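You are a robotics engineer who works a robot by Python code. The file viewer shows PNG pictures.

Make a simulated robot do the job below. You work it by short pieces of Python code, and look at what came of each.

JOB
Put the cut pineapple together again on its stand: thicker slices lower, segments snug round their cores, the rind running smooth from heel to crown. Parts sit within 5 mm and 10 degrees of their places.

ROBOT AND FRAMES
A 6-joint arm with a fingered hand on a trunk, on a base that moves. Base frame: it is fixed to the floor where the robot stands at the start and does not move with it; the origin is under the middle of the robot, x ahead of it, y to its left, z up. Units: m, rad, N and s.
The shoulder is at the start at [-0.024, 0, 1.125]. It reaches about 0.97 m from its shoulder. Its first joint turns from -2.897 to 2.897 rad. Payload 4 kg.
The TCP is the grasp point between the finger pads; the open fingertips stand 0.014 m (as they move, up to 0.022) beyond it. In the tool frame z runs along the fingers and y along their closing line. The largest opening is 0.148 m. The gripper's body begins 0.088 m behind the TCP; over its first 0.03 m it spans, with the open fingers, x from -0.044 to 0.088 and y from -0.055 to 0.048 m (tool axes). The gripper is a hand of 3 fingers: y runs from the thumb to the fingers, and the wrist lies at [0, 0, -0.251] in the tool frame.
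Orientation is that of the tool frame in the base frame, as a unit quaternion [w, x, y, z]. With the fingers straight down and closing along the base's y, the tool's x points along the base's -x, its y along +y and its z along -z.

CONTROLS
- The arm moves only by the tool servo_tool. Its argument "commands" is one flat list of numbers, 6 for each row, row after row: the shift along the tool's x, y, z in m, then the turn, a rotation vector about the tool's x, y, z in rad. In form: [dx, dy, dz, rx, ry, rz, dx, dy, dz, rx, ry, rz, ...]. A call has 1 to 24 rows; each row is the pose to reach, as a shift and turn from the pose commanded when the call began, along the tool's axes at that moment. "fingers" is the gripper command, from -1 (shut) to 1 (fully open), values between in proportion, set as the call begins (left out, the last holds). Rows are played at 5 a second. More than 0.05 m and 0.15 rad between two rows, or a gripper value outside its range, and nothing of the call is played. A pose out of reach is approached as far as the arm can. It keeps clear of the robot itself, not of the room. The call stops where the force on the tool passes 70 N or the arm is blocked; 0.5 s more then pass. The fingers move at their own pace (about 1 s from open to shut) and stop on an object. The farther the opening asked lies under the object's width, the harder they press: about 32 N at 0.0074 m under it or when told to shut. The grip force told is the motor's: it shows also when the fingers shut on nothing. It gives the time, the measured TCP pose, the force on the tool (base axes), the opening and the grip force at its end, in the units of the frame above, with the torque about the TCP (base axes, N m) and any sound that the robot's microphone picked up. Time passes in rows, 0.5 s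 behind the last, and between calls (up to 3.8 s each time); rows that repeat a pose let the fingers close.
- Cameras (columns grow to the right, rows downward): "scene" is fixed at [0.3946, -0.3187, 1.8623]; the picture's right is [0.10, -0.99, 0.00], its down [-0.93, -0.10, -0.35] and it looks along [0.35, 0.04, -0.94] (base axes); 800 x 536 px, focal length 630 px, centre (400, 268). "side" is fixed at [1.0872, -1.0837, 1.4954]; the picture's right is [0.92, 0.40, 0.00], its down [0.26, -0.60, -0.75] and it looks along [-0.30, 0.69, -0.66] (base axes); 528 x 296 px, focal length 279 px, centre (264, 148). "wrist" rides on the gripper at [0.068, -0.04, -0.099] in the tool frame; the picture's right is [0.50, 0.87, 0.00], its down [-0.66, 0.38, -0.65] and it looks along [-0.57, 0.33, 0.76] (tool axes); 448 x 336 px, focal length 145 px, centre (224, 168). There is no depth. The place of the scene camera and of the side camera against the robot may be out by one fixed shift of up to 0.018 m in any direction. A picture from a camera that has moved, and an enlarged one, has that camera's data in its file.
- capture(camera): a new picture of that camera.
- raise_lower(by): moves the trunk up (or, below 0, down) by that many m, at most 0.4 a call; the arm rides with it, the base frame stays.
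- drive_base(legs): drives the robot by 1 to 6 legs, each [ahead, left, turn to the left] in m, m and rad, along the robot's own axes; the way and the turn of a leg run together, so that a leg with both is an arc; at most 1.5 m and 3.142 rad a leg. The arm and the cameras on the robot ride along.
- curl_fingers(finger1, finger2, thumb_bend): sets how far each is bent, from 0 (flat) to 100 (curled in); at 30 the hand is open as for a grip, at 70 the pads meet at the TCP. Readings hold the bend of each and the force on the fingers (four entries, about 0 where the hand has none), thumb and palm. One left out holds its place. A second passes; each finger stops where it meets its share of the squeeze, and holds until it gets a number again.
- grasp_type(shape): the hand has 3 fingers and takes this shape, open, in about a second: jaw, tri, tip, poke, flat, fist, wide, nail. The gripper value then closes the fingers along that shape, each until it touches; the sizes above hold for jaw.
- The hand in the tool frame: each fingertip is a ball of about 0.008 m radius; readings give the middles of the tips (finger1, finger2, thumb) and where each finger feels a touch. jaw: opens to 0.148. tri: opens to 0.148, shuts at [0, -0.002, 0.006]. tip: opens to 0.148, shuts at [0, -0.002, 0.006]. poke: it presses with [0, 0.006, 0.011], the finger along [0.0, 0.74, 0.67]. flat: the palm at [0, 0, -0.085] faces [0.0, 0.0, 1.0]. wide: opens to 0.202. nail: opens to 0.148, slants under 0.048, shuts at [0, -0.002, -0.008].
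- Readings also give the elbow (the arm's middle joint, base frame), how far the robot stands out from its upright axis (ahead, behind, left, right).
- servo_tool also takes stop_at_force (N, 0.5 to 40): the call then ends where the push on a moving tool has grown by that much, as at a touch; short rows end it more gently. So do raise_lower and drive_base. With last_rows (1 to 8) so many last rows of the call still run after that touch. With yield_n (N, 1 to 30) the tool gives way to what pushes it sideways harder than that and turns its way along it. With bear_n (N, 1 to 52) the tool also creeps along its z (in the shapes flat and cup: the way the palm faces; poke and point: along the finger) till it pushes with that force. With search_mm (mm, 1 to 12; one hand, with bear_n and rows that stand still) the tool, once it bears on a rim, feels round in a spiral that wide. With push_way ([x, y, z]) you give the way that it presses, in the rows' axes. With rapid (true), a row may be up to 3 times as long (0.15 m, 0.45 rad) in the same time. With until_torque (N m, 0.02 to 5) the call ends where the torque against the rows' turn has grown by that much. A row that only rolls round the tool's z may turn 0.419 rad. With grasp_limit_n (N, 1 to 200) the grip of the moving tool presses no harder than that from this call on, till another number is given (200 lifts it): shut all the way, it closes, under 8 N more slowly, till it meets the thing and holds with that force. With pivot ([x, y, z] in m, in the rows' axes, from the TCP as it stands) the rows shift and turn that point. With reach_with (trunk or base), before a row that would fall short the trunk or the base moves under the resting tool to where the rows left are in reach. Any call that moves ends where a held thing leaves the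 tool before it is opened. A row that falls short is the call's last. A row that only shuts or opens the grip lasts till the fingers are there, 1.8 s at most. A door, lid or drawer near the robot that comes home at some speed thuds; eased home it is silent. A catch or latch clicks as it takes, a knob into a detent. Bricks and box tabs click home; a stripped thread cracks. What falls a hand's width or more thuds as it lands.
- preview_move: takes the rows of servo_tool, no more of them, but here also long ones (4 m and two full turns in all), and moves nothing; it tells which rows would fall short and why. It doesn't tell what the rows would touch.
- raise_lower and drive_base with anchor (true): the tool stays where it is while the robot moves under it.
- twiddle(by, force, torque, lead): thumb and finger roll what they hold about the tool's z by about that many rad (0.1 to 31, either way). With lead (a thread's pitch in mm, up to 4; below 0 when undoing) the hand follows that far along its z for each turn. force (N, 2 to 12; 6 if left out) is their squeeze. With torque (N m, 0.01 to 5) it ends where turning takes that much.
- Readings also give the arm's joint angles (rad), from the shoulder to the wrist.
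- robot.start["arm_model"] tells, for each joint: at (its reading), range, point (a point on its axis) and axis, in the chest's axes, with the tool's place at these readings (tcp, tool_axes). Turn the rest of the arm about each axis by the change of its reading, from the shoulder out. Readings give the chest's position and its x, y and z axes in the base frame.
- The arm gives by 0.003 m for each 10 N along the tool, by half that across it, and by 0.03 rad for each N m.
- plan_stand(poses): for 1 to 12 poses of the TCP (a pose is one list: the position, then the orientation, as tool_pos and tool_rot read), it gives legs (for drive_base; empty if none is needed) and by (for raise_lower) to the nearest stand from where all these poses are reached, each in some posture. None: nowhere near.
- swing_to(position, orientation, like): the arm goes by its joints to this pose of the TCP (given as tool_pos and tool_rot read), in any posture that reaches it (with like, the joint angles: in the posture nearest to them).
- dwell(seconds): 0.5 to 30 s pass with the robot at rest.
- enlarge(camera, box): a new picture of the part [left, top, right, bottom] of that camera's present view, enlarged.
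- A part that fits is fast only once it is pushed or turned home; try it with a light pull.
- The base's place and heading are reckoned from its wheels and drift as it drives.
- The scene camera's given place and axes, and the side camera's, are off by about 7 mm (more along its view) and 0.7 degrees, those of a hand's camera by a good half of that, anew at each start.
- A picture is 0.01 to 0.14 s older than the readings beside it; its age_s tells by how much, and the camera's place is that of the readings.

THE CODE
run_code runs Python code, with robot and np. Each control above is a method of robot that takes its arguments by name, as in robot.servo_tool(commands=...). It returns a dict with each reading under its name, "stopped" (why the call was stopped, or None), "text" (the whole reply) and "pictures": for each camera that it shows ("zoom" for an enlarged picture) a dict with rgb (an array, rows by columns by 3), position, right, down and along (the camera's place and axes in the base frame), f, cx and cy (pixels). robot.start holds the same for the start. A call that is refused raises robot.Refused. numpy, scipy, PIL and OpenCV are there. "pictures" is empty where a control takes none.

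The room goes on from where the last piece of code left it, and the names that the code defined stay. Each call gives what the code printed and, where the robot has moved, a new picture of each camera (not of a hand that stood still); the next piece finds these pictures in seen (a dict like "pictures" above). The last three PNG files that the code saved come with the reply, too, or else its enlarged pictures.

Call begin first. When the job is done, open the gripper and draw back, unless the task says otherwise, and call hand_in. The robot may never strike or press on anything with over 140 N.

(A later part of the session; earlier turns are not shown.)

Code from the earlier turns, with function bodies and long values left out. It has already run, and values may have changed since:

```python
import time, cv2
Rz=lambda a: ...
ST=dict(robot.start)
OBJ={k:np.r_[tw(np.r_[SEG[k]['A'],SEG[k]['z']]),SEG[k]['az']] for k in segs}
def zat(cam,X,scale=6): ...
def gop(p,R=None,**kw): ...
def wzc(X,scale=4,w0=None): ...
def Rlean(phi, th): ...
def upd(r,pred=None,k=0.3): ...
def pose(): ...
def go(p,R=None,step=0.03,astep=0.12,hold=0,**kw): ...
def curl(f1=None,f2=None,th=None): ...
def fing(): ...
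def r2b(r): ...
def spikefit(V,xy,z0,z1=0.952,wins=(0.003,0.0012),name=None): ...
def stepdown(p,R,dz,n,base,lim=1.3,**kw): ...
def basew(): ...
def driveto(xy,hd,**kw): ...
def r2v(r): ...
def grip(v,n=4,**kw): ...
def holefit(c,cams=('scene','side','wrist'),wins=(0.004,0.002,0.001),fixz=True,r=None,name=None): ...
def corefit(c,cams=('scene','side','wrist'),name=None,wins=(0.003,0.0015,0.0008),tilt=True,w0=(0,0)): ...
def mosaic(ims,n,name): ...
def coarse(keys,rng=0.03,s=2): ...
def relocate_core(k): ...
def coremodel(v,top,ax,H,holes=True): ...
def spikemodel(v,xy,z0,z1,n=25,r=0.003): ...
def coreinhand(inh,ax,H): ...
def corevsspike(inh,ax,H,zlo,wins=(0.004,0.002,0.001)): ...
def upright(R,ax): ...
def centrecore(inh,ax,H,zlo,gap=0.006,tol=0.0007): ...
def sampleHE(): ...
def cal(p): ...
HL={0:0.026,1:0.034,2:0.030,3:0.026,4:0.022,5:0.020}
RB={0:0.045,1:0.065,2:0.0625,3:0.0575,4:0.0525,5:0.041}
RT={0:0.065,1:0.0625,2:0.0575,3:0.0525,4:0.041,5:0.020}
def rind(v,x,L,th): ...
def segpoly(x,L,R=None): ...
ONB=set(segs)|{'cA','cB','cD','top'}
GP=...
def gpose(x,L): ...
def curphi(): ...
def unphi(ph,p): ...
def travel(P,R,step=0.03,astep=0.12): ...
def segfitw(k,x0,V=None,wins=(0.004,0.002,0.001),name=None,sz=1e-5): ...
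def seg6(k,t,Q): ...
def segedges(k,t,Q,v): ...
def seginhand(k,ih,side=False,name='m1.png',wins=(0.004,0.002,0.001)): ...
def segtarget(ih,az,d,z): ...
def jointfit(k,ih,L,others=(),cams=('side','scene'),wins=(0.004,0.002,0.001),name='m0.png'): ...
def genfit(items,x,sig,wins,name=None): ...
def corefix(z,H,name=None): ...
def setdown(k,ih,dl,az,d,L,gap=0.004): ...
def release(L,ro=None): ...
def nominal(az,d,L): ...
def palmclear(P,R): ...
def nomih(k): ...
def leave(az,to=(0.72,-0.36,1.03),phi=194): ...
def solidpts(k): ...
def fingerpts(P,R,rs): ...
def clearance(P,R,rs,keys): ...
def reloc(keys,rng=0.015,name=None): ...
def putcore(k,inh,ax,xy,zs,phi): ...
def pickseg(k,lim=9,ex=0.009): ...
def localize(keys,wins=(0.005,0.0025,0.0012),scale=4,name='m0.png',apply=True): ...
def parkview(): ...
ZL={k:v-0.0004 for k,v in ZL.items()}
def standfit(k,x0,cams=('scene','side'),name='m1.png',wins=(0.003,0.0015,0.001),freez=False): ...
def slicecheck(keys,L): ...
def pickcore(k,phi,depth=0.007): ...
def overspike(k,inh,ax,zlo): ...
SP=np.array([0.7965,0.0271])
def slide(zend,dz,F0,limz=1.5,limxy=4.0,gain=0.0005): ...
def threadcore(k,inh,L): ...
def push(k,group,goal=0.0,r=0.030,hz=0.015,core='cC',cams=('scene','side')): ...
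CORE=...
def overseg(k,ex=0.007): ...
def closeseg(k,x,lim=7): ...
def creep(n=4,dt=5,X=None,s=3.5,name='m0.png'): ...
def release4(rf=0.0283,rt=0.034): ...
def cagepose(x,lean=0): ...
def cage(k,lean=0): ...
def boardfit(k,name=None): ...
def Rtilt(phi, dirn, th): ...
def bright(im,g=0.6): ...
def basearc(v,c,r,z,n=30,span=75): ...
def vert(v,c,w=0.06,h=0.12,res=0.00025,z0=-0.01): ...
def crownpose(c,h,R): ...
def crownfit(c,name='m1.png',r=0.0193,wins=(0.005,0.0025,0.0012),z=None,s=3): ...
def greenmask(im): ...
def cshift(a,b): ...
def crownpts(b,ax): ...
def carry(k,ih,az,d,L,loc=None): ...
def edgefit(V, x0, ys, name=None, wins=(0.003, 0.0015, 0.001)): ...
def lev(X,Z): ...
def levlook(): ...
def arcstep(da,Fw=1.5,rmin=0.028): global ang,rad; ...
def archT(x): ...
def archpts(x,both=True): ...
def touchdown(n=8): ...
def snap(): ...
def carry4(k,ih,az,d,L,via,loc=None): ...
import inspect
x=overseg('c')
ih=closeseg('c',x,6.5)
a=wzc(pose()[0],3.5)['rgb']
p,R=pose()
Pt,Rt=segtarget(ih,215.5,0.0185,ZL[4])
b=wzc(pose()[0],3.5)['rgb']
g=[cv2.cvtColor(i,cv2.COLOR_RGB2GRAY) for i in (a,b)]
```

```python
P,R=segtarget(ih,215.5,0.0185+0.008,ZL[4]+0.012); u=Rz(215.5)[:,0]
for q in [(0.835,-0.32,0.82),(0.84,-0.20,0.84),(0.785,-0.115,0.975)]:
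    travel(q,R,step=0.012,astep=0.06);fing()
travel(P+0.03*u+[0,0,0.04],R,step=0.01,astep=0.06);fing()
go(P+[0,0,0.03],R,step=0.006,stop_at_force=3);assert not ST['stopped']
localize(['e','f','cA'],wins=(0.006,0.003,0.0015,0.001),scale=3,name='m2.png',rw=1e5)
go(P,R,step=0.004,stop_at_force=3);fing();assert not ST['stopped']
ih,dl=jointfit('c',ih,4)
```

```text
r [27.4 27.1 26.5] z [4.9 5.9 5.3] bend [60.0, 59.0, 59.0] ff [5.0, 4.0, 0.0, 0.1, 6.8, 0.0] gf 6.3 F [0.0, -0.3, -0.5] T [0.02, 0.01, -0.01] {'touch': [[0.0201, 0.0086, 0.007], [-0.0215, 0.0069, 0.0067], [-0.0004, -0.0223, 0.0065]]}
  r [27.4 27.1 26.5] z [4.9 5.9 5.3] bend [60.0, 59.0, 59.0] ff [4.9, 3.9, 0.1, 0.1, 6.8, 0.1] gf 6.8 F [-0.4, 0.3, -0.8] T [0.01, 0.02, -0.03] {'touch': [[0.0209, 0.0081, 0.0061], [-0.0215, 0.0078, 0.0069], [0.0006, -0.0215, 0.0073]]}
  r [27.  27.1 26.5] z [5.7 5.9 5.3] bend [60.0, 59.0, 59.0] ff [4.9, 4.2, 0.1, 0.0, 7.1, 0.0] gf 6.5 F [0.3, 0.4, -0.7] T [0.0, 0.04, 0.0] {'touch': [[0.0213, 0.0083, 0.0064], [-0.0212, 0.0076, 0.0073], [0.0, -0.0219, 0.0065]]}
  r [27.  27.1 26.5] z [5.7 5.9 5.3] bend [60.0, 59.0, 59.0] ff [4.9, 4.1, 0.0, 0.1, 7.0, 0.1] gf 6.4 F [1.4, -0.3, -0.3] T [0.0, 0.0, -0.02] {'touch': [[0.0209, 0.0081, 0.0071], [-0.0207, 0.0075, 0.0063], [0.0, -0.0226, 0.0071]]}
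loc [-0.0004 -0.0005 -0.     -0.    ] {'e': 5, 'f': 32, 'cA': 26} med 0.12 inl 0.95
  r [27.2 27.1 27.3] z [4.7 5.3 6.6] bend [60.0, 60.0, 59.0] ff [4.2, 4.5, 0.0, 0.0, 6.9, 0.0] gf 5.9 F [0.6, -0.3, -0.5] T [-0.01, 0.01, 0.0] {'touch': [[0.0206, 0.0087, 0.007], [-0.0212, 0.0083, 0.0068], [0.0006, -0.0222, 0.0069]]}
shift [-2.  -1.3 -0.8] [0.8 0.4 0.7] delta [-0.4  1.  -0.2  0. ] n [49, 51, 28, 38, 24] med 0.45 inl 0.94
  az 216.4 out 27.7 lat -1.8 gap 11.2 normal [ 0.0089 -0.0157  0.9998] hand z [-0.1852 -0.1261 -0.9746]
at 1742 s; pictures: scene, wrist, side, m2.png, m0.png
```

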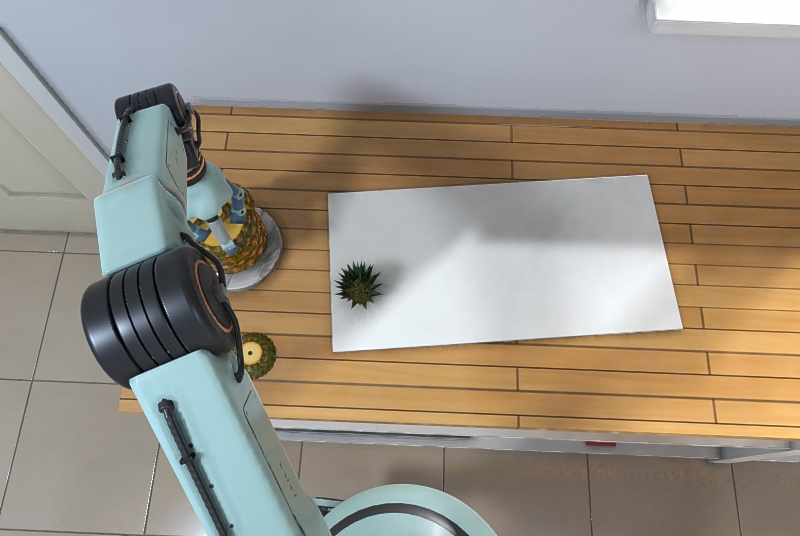

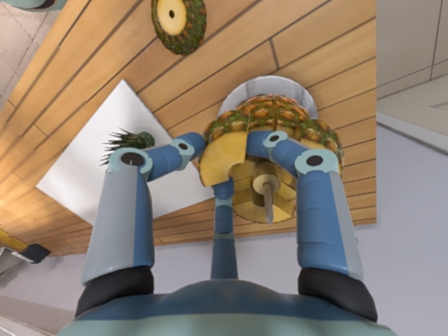

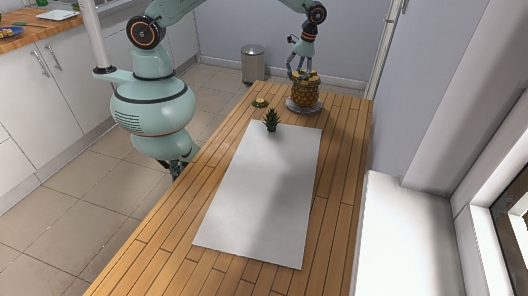

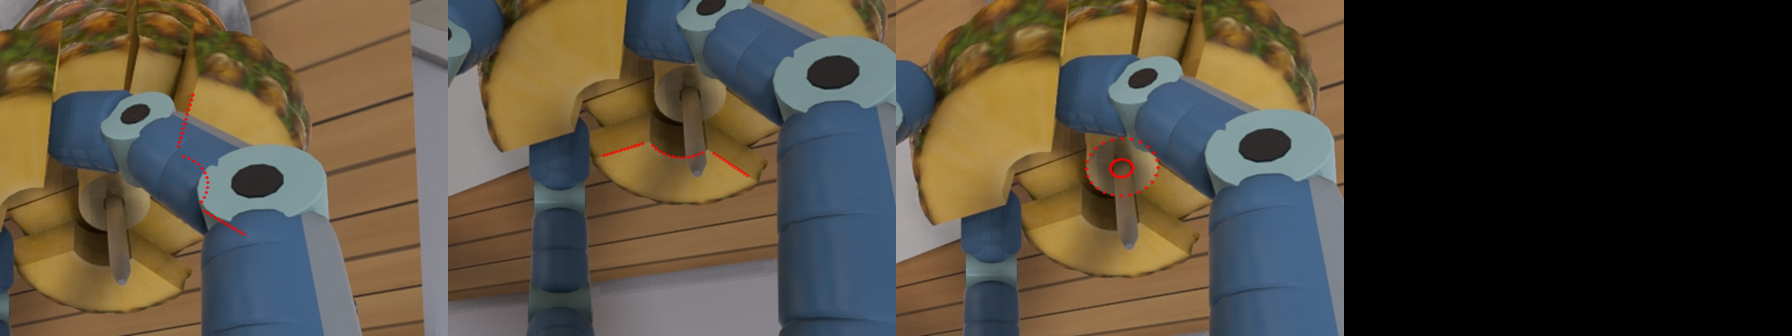

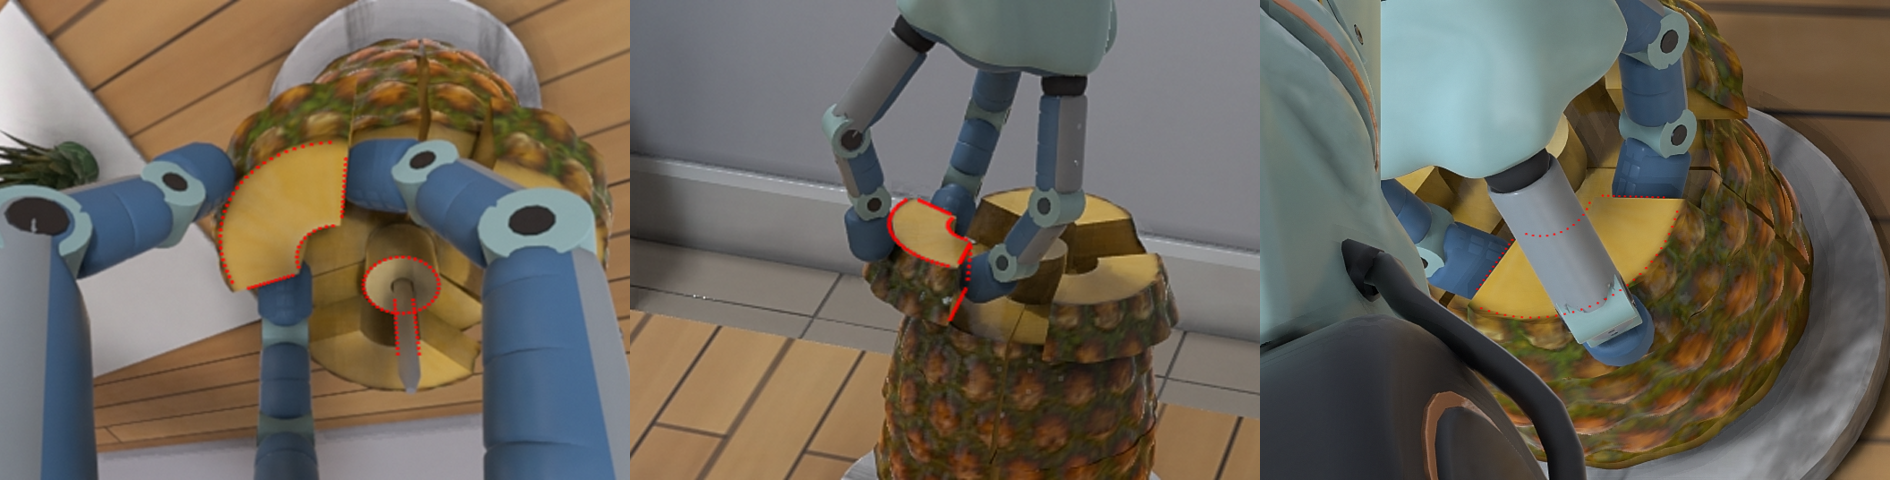

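```python
best=None
for az in (214,215,216,217,218):
    P,R=segtarget(ih,az,0.0185,ZL[4]);c=clearance(P,R,[0.0275]*3,['e','f'])[:2];print(az,c)
    m=min(c[0][0],c[1][0])
    if best is None or m>best[0]:best=(m,az)
azc=best[1]
ih,dl=setdown('c',ih,dl,azc,0.0185,4)
fing()
ih,dl=jointfit('c',ih,4,wins=(0.002,0.001))
```

```text
214 [(-2.1, 'e'), (0.5, 'f')]
215 [(-1.5, 'e'), (0.1, 'f')]
216 [(-1.1, 'e'), (-0.5, 'f')]
217 [(-0.7, 'e'), (-1.1, 'f')]
218 [(-0.2, 'e'), (-1.7, 'f')]
shift [ 0.   0.  -0.2] [-0.1 -0.5 -0.3] delta [ 0.2  0.8 -0.2 -0. ] n [49, 48, 26, 38, 23] med 0.54 inl 0.91
  az 215.8 out 18.4 lat 0.7 gap 3.9 normal [-0.0121  0.0042  0.9999] hand z [-0.1745 -0.1423 -0.9743]
F0 [ 0.05  0.04 -0.43] ff [4.3, 4.6, 0.0, 0.1, 6.8, 0.1]
1 [0.1 0.1 0. ]; 2 [0.2 0.1 0.2]; 3 [-0.1 -0.   0.8]; 
  r [27.2 27.1 27.3] z [4.7 5.3 6.6] bend [60.0, 60.0, 59.0] ff [4.4, 4.5, 0.1, 0.0, 7.0, 0.1] gf 6.4 F [0.1, 0.2, 0.8] T [0.02, -0.02, 0.0] {'touch': [[0.0208, 0.0076, 0.0068], [-0.0214, 0.0077, 0.0067], [0.0005, -0.0218, 0.0064]]}
shift [ 0.3  0.1 -0.4] [ 0.3 -1.2 -0.3] delta [ 0.1  1.5 -0.1 -0.1] n [49, 49, 27, 37, 24] med 0.47 inl 0.90
  az 215.5 out 17.7 lat 0.3 gap -0.6 normal [-0.0311 -0.0023  0.9995] hand z [-0.1762 -0.1414 -0.9742]
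at 1749 s; pictures: scene, wrist, side, m0.png
```

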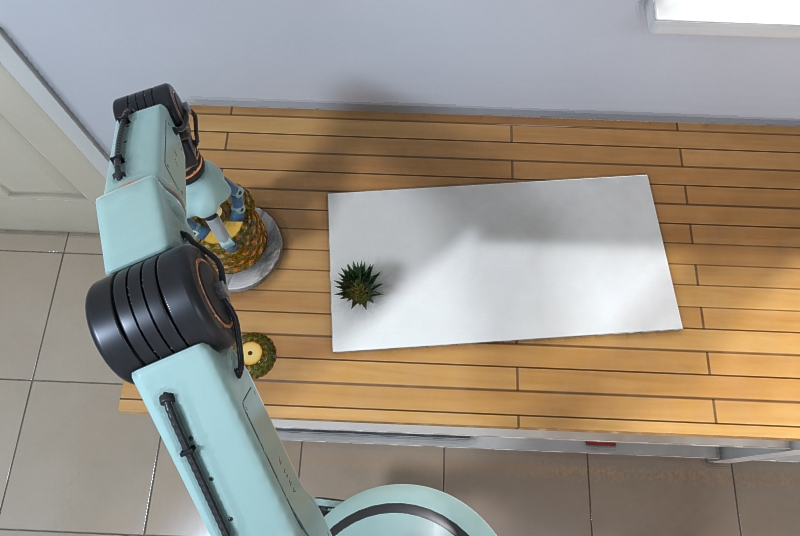

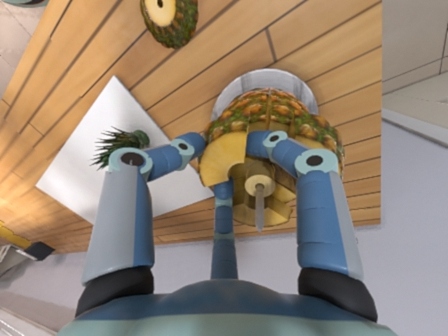

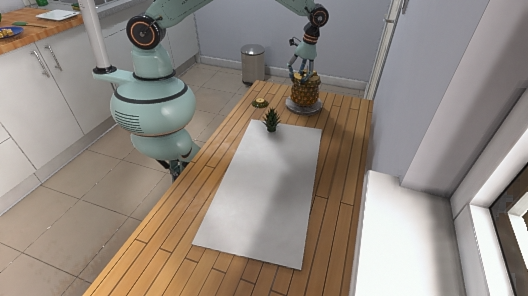

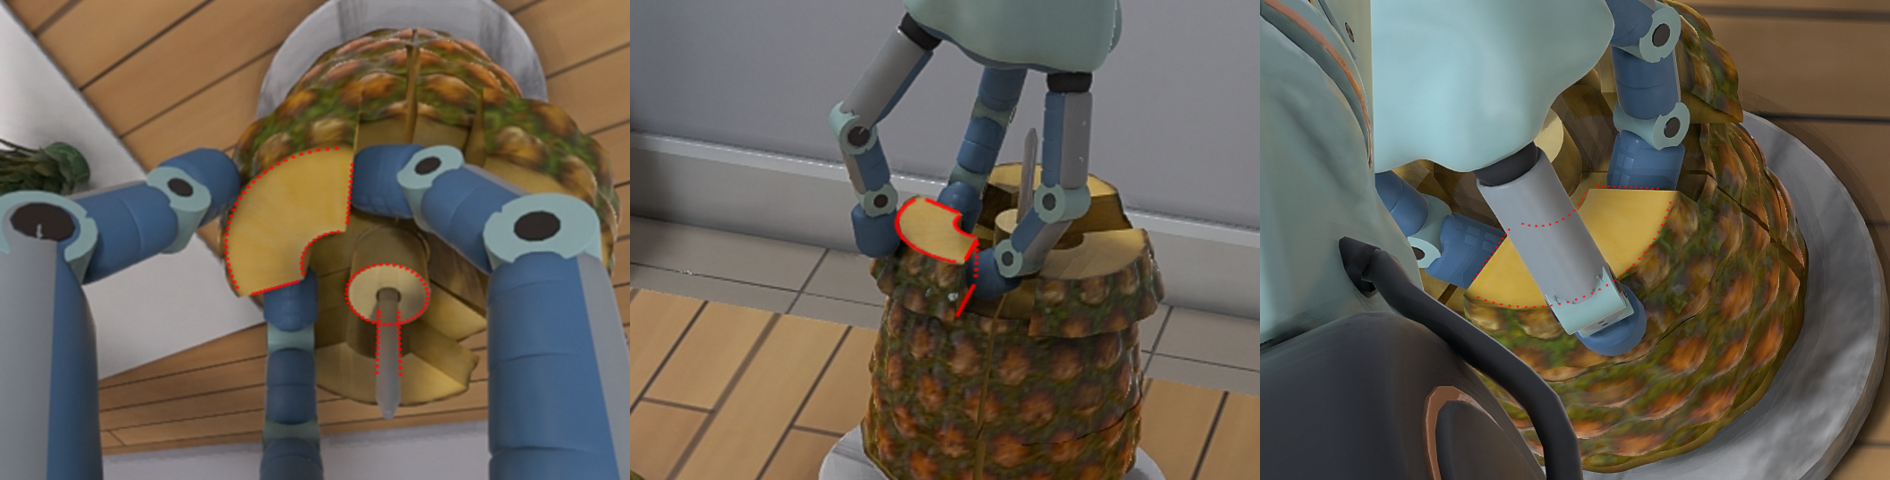

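```python
curl(r2b(0.0293),r2b(0.0293),r2b(0.036));r=upd(robot.dwell(seconds=1.0),k=0);fing()
assert max(r['finger forces'])<0.6
p,R=pose();go(p+[0,0,0.006],R,step=0.0015,stop_at_force=2.5);fing();assert not ST['stopped']
go(p+[0,0,0.024],R,step=0.003,stop_at_force=2.5);fing();assert not ST['stopped']
leave(216)
ONB.discard('c')
s=spikefit([zat('scene',np.r_[SP,0.93]),zat('side',np.r_[SP,0.93])],SP,0.925);print(s,SP)
standfit('c',nominal(216,0.018,4));standfit('e',OBJ['e'],name=None);standfit('f',OBJ['f'],name=None)
print(CORE);CORE=corefix(ZL[4],0.022);print(CORE)
```

```text
r [29.7 30.1 37.2] z [4.8 5.2 5.6] bend [58.0, 59.0, 54.0] ff [0.1, 0.0, 0.0, 0.0, 0.1, 0.1] gf 0.0 F [0.7, -0.4, 0.5] T [-0.01, 0.03, 0.02] {}
  r [29.7 30.3 37.2] z [4.8 5.3 5.6] bend [58.0, 58.0, 54.0] ff [0.1, 0.0, 0.0, 0.0, 0.0, 0.0] gf 0.0 F [0.1, 0.0, 0.3] T [-0.01, -0.02, 0.0] {}
  r [29.7 30.3 37.2] z [4.8 5.3 5.6] bend [58.0, 58.0, 54.0] ff [0.1, 0.0, 0.0, 0.0, 0.1, 0.0] gf 0.0 F [-0.9, 0.5, 0.6] T [-0.01, -0.01, 0.06] {}
  r [29.5 30.3 38.3] z [5.9 5.3 6.6] bend [58.0, 58.0, 54.0] ff [0.1, 0.0, 0.1, 0.1, 0.1, 0.0] gf 0.1 F [0.5, 1.1, 0.3] T [-0.02, -0.01, -0.03] {}
spike [0.7965 0.0273 0.003 ] [50, 50] med 0.17
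[0.7965 0.0273] [0.7965 0.0271]
c az 215.6 out 19.2 lat 0.7 dz -0.0 n [36, 36] med 0.32 inl 0.94
e az 96.1 out 18.6 lat -0.4 dz -0.0 n [36, 36] med 0.16 inl 0.99
f az 335.9 out 18.2 lat -1.1 dz -0.0 n [36, 36] med 0.16 inl 0.99
[0.7967 0.0262 0.9186]
core off [ 0.2 -0.9] n [76, 74] med 0.32 inl 0.83
[0.7967 0.0262 0.9186]
at 1759 s; pictures: scene, wrist, side, m1.png
```

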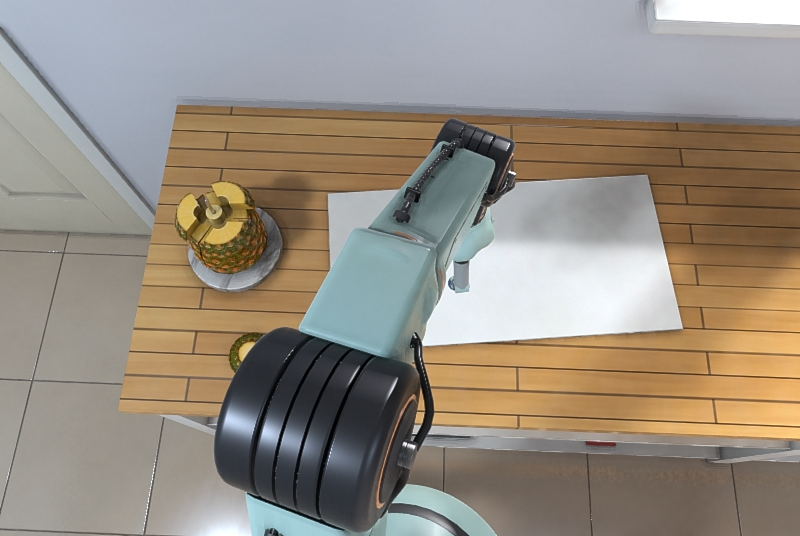

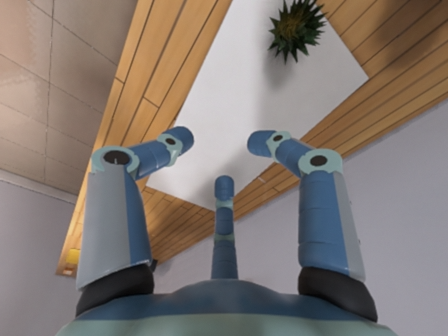

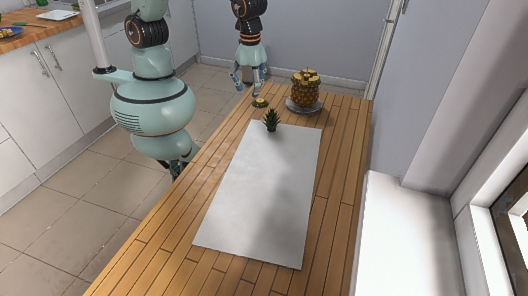

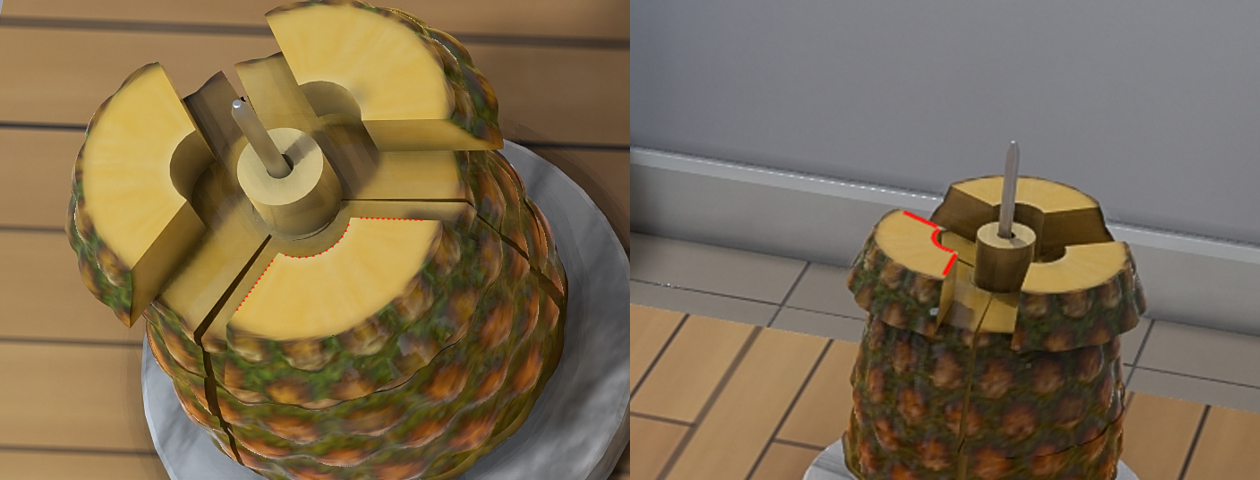

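```python
print(RB[4],RT[4])
push('c','efc',core='cA',hz=0.012)
```

```text
0.0515 0.041
  r [29.4 28.7 29.9] z [6.5 6.  6.2] bend [59.0, 59.0, 58.0] ff [0.0, 0.0, 0.1, 0.0, 0.0, 0.1] gf 0.1 F [0.1, -0.3, 0.6] T [0.01, -0.03, -0.03] {}
loc [-0.0005  0.0005 -0.0017  0.    ] {'e': 8, 'f': 31, 'c': 15, 'cA': 23} med 0.13 inl 0.95
c az 215.0 out 18.1 lat 1.5 dz -0.0 n [25] med 0.09 inl 1.00
  F [0.06, 0.01, 0.11] [0.0, 0.1, 0.0, 0.0, 0.0, 0.1]
c az 215.4 out 8.3 lat 0.7 dz 0.0 n [0, 16] med 0.05 inl 1.00
  F [-0.04, -0.44, 0.18] [0.0, 0.2, 0.0, 0.0, 0.1, 0.1]
c az 214.5 out 1.7 lat 0.4 dz -0.0 n [12] med 0.08 inl 1.00
  F [0.03, -0.09, 0.2] [0.0, 0.1, 0.1, 0.0, 0.0, 0.0]
c az 214.9 out 0.1 lat 0.3 dz -0.0 n [12] med 0.04 inl 1.00
at 1775 s; pictures: scene, wrist, side, m2.png, m1.png
```

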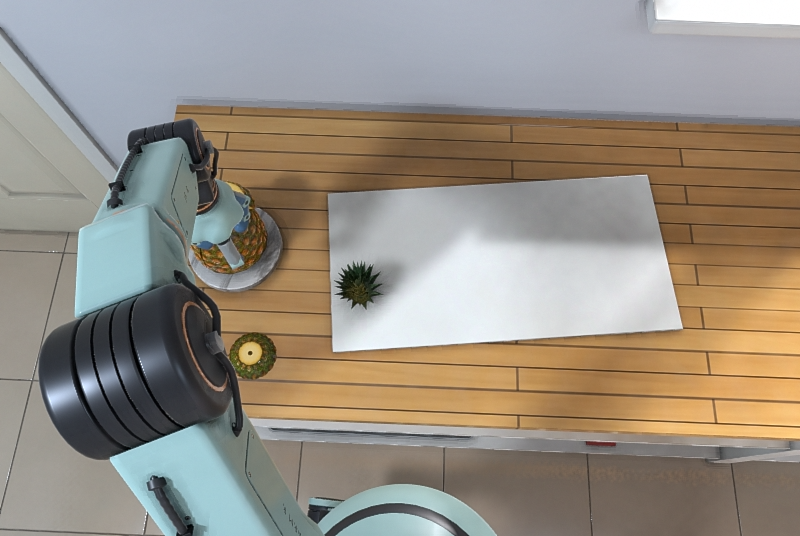

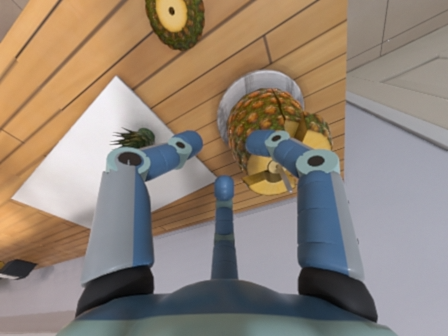

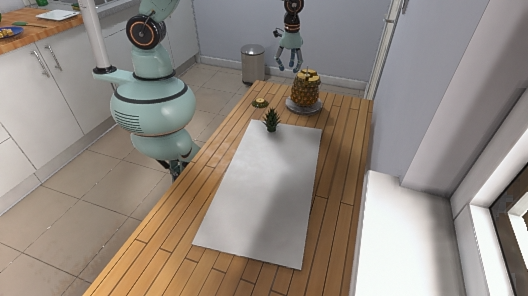

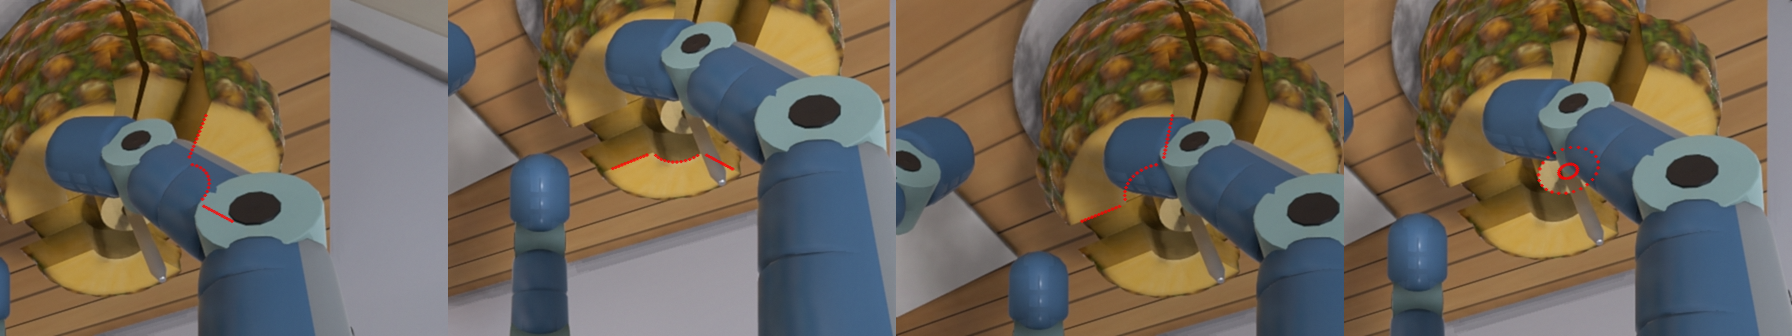

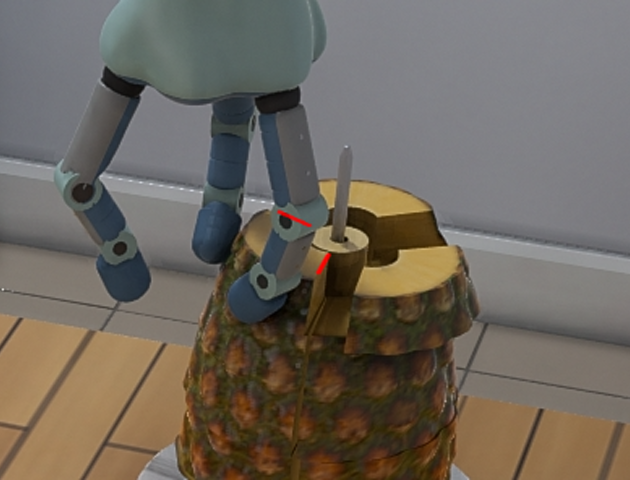

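```python
go(np.r_[pose()[0][:2],1.02],step=0.03);travel((0.76,-0.25,1.03),Rlean(280,0)[0])
slicecheck('cef',4)
assert np.linalg.norm(OBJ['c'][:2]-SP)<0.003
push('f','efc',core='cA',hz=0.012)
```

```text
c az 215.6 out 2.0 lat 0.6 dz -0.0 n [24, 24] med 0.32 inl 0.94
e az 96.1 out 18.6 lat -0.4 dz -0.0 n [36, 36] med 0.17 inl 0.99
f az 335.9 out 18.2 lat -1.1 dz -0.0 n [36, 36] med 0.15 inl 1.00
  r [27.8 29.2 29.9] z [6.2 6.1 6.2] bend [58.0, 58.0, 59.0] ff [0.0, 0.0, 0.0, 0.0, 0.0, 0.0] gf 0.1 F [0.6, -1.0, 0.3] T [-0.01, -0.02, 0.01] {}
loc [-0.0012  0.0007 -0.     -0.    ] {'e': 29, 'f': 16, 'c': 0, 'cA': 15} med 0.07 inl 0.95
f az 334.8 out 18.8 lat 0.6 dz 0.0 n [27] med 0.07 inl 0.93
  F [0.46, 0.01, 0.25] [0.1, 0.0, 0.0, 0.0, 0.0, 0.1]
f az 335.1 out 12.4 lat 0.2 dz -0.0 n [28] med 0.07 inl 0.89
  F [-0.25, -0.29, -0.28] [0.0, 0.0, 0.0, 0.1, 0.1, 0.1]
f az 335.6 out 1.5 lat 0.1 dz 0.0 n [23] med 0.07 inl 1.00
  F [0.04, 0.08, 0.51] [0.0, 0.1, 0.0, 0.0, 0.1, 0.1]
f az 334.0 out -0.5 lat -1.7 dz -0.0 n [24] med 0.11 inl 1.00
at 1794 s; pictures: scene, wrist, side, m0.png, m2.png, m1.png
```

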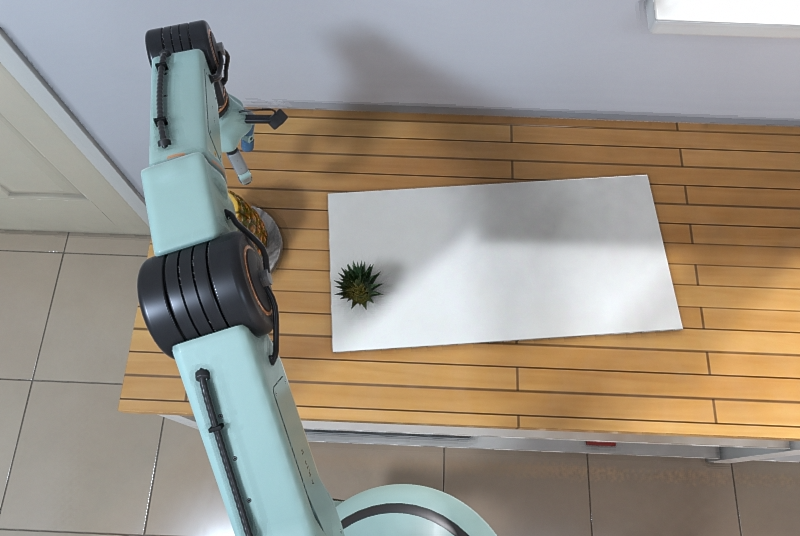

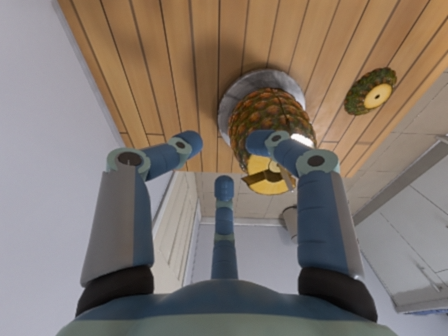

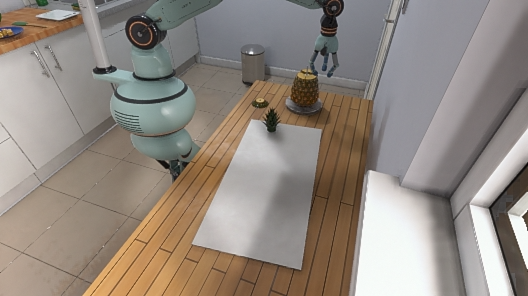

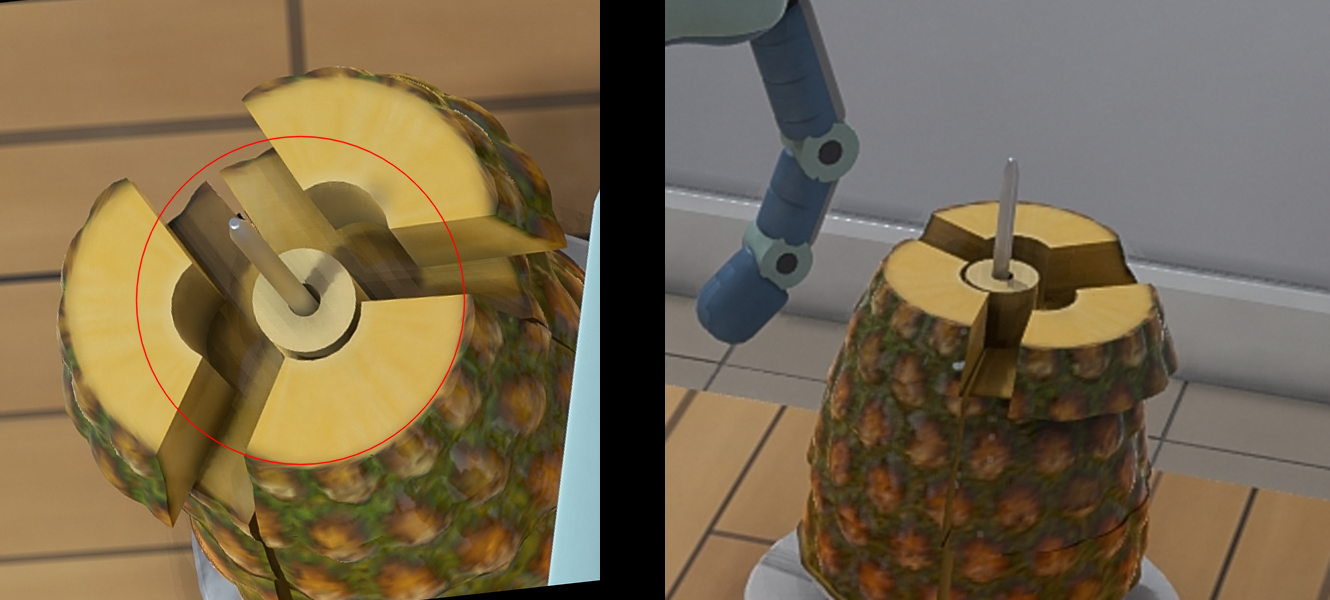

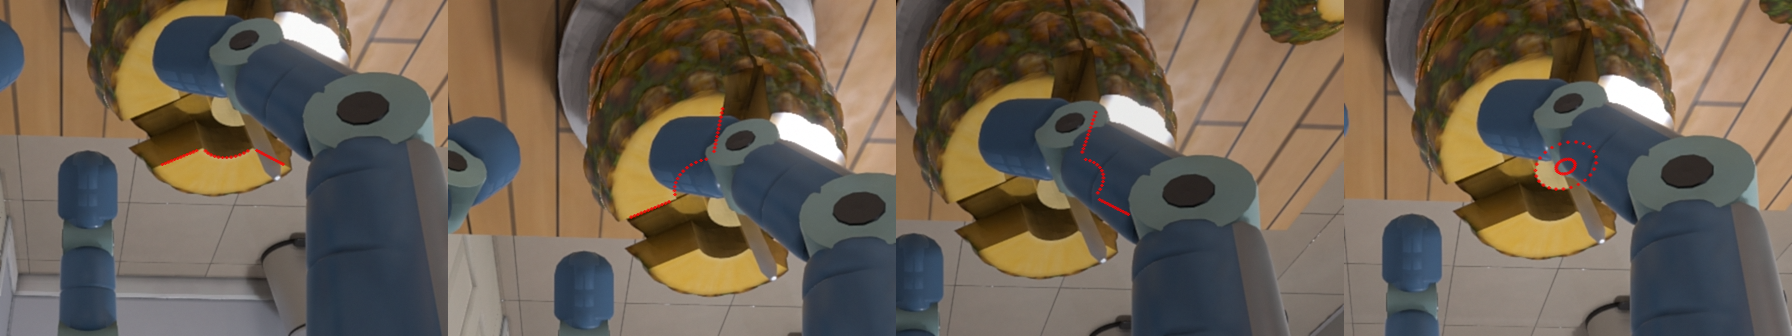

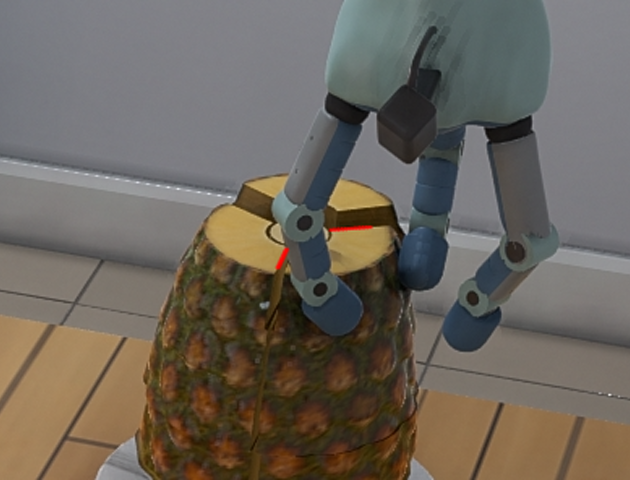

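```python
go(np.r_[pose()[0][:2],1.02],step=0.03);travel((0.80,-0.25,1.03),Rlean(20,0)[0])
slicecheck('cef',4)
print(ST['joints'] if 'joints' in ST else list(ST.keys()))
```

```text
c az 215.7 out 2.0 lat 0.5 dz -0.0 n [24, 13] med 0.12 inl 1.00
e az 96.2 out 18.6 lat -0.4 dz -0.0 n [36, 24] med 0.11 inl 0.98
f az 334.2 out -1.0 lat -2.4 dz -0.0 n [24, 24] med 0.39 inl 0.90
['stopped', 'text', 'time_s', 'tool_pos', 'tool_rot', 'wrist_force', 'ft_torque', 'width', 'gripper_force', 'shape', 'bend', 'finger forces', 'fingertips', 'joint angles', 'elbow', 'trunk travel left (down, up)', 'robot x, y, heading', 'stands out', 'chest position', 'chest axes', 'pictures', 'arm_model', "joints allow a turn about the tool's z of", 'out of reach, approached as far as the arm can', 'mean force', 'touch', 'stopped in row 8', 'stopped in row 3', 'heard', 'stopped in row 4']
at 1806 s; pictures: scene, wrist, side, m0.png
```

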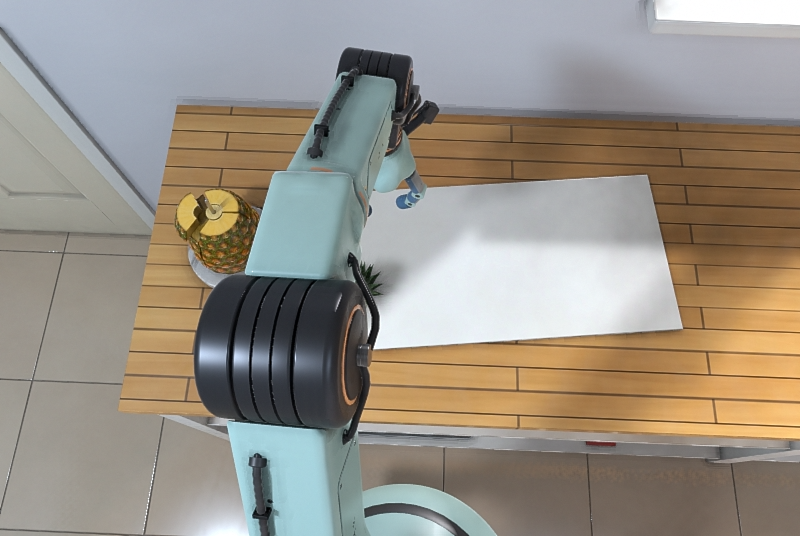

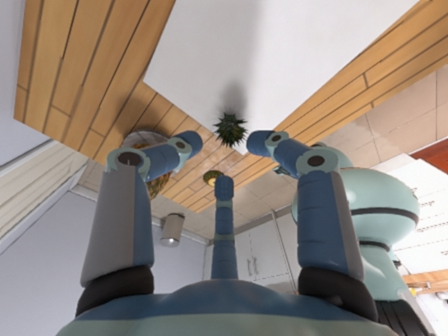

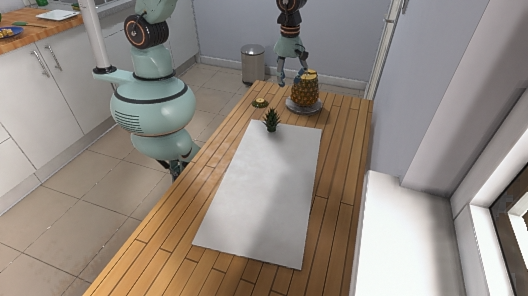

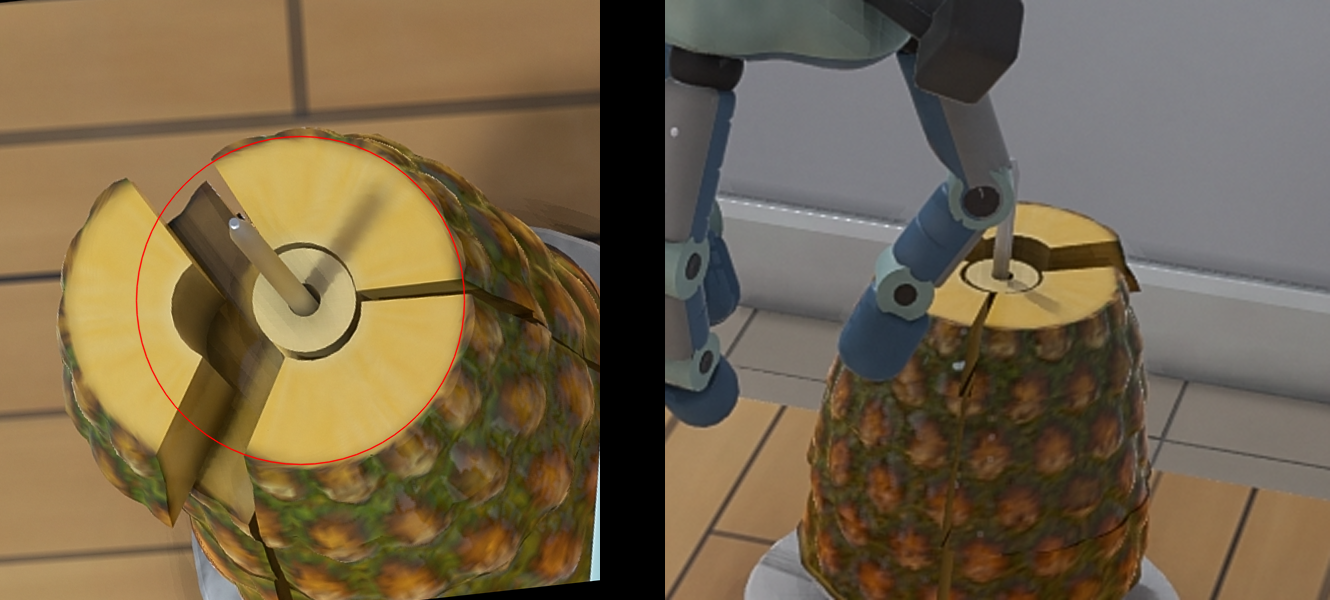

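```python
OBJ['f']=nominal(335.8,0.0015,4)
push('e','efc',core='cA',hz=0.012)
go(np.r_[pose()[0][:2],1.02],step=0.03);travel((0.72,-0.30,1.03),Rlean(150,0)[0])
slicecheck('cef',4)
```

```text
r [29.8 29.2 29.9] z [6.2 6.1 6.2] bend [58.0, 58.0, 59.0] ff [0.0, 0.1, 0.1, 0.0, 0.0, 0.0] gf 0.2 F [0.3, -0.9, 0.0] T [0.02, 0.0, -0.02] {}
loc [ 0.0007  0.0006 -0.      0.    ] {'e': 15, 'f': 0, 'c': 24, 'cA': 22} med 0.23 inl 0.89
e az 96.3 out 18.6 lat -0.7 dz -0.0 n [36, 35] med 0.34 inl 0.92
  F [-0.2, 0.0, 0.02] [0.0, 0.0, 0.0, 0.1, 0.1, 0.1]
e az 94.5 out 8.0 lat 0.7 dz 0.0 n [36, 36] med 0.19 inl 0.92
  F [0.29, 0.37, 0.1] [0.2, 0.0, 0.0, 0.0, 0.0, 0.1]
e az 95.4 out 1.8 lat -1.4 dz 0.0 n [22, 24] med 0.23 inl 0.96
  F [-0.05, 0.09, 0.56] [0.1, 0.2, 0.0, 0.0, 0.0, 0.0]
e az 95.5 out 0.8 lat -0.5 dz 0.0 n [20, 24] med 0.31 inl 0.95
  F [-0.12, 0.04, -0.08] [0.0, 0.2, 0.1, 0.0, 0.0, 0.0]
e az 95.4 out -0.3 lat 0.1 dz 0.0 n [22, 23] med 0.27 inl 0.98
c az 215.7 out 1.9 lat 0.5 dz -0.0 n [24, 24] med 0.18 inl 1.00
e az 95.3 out -0.0 lat 0.8 dz 0.0 n [21, 24] med 0.11 inl 0.96
f az 335.1 out 0.9 lat -0.1 dz -0.0 n [24, 24] med 0.55 inl 1.00
at 1826 s; pictures: scene, wrist, side, m2.png, m1.png, m0.png
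```

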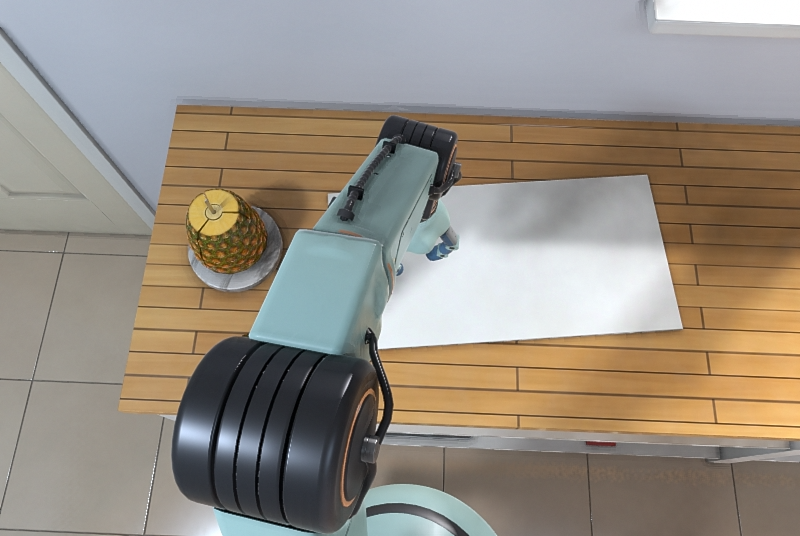

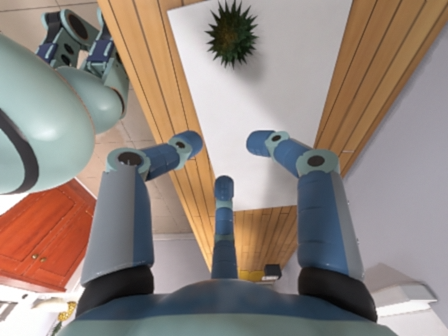

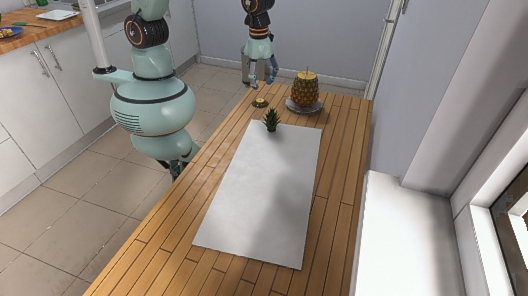

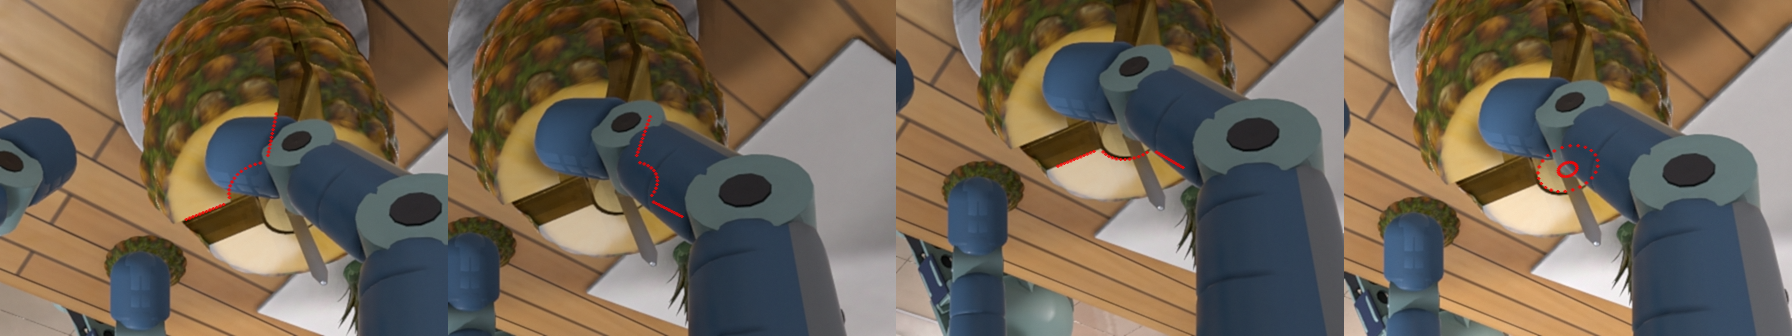

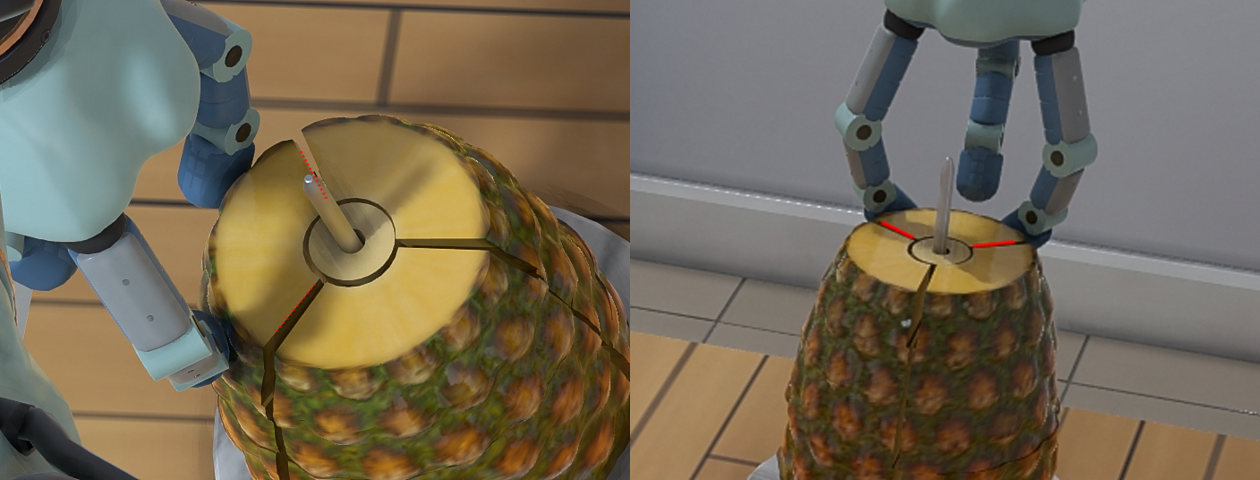

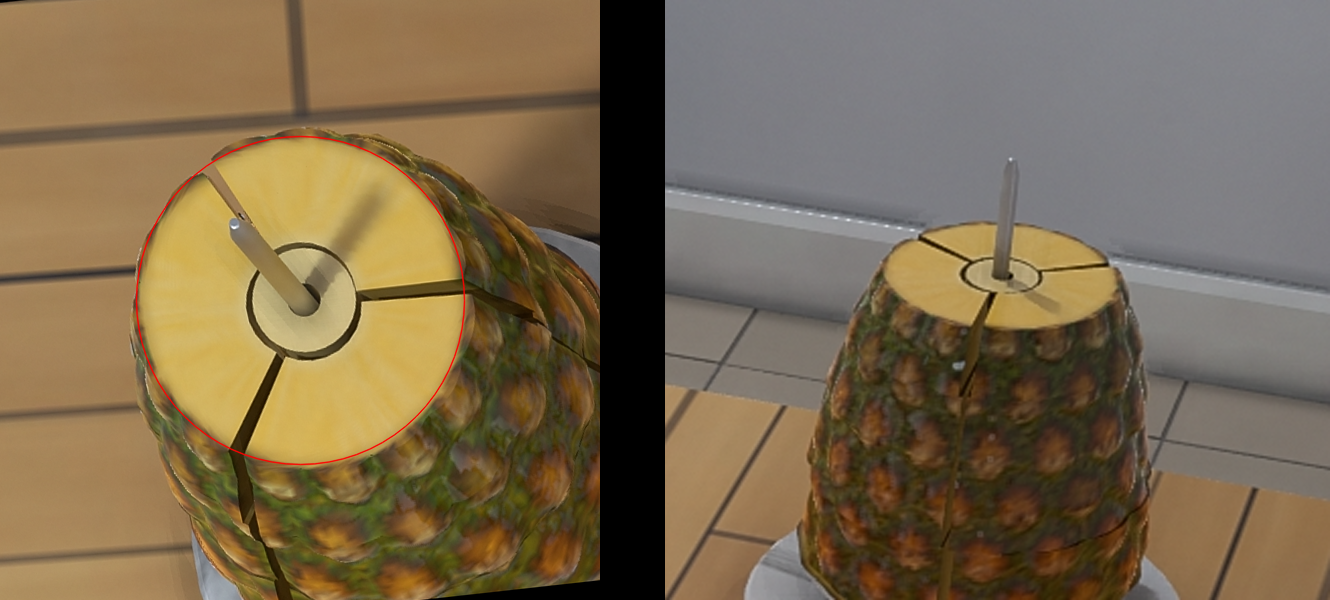

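```python
print(RB,RT,HL);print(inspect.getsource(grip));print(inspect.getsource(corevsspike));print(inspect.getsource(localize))
R,u=Rlean(215.6,0)
grip(r2v(0.066),3)
travel(np.r_[SP,1.03],R)
gop(np.r_[SP,0.965],R,step=0.015)
OBJ['cA'][:3]=CORE
localize(['c','e','f','cA'],wins=(0.003,0.0015,0.001),scale=3,name='m2.png',rw=1e5)
print(pose()[0],SP);fing()
```

```text
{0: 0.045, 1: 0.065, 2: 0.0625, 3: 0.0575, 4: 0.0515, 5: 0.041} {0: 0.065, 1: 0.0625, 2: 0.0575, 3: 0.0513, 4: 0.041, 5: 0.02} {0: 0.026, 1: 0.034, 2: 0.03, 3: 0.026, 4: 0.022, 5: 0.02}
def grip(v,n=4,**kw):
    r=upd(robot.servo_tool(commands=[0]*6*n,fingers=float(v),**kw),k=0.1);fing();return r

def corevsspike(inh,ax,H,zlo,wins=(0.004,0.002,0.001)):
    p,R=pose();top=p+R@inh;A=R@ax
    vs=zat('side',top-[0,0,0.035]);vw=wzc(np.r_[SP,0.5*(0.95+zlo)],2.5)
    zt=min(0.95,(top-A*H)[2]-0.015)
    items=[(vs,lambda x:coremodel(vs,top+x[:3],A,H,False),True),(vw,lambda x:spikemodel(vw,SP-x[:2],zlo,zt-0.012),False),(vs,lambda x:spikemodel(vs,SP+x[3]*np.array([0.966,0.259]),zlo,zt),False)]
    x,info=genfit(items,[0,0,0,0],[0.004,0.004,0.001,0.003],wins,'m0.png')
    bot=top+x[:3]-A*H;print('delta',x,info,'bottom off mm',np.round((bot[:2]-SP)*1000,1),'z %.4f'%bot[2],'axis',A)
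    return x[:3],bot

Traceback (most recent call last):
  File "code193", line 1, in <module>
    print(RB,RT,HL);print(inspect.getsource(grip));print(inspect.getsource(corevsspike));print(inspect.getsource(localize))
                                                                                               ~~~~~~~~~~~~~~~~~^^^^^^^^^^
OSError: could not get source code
at 1826 s; pictures: none, as the robot has not moved
```

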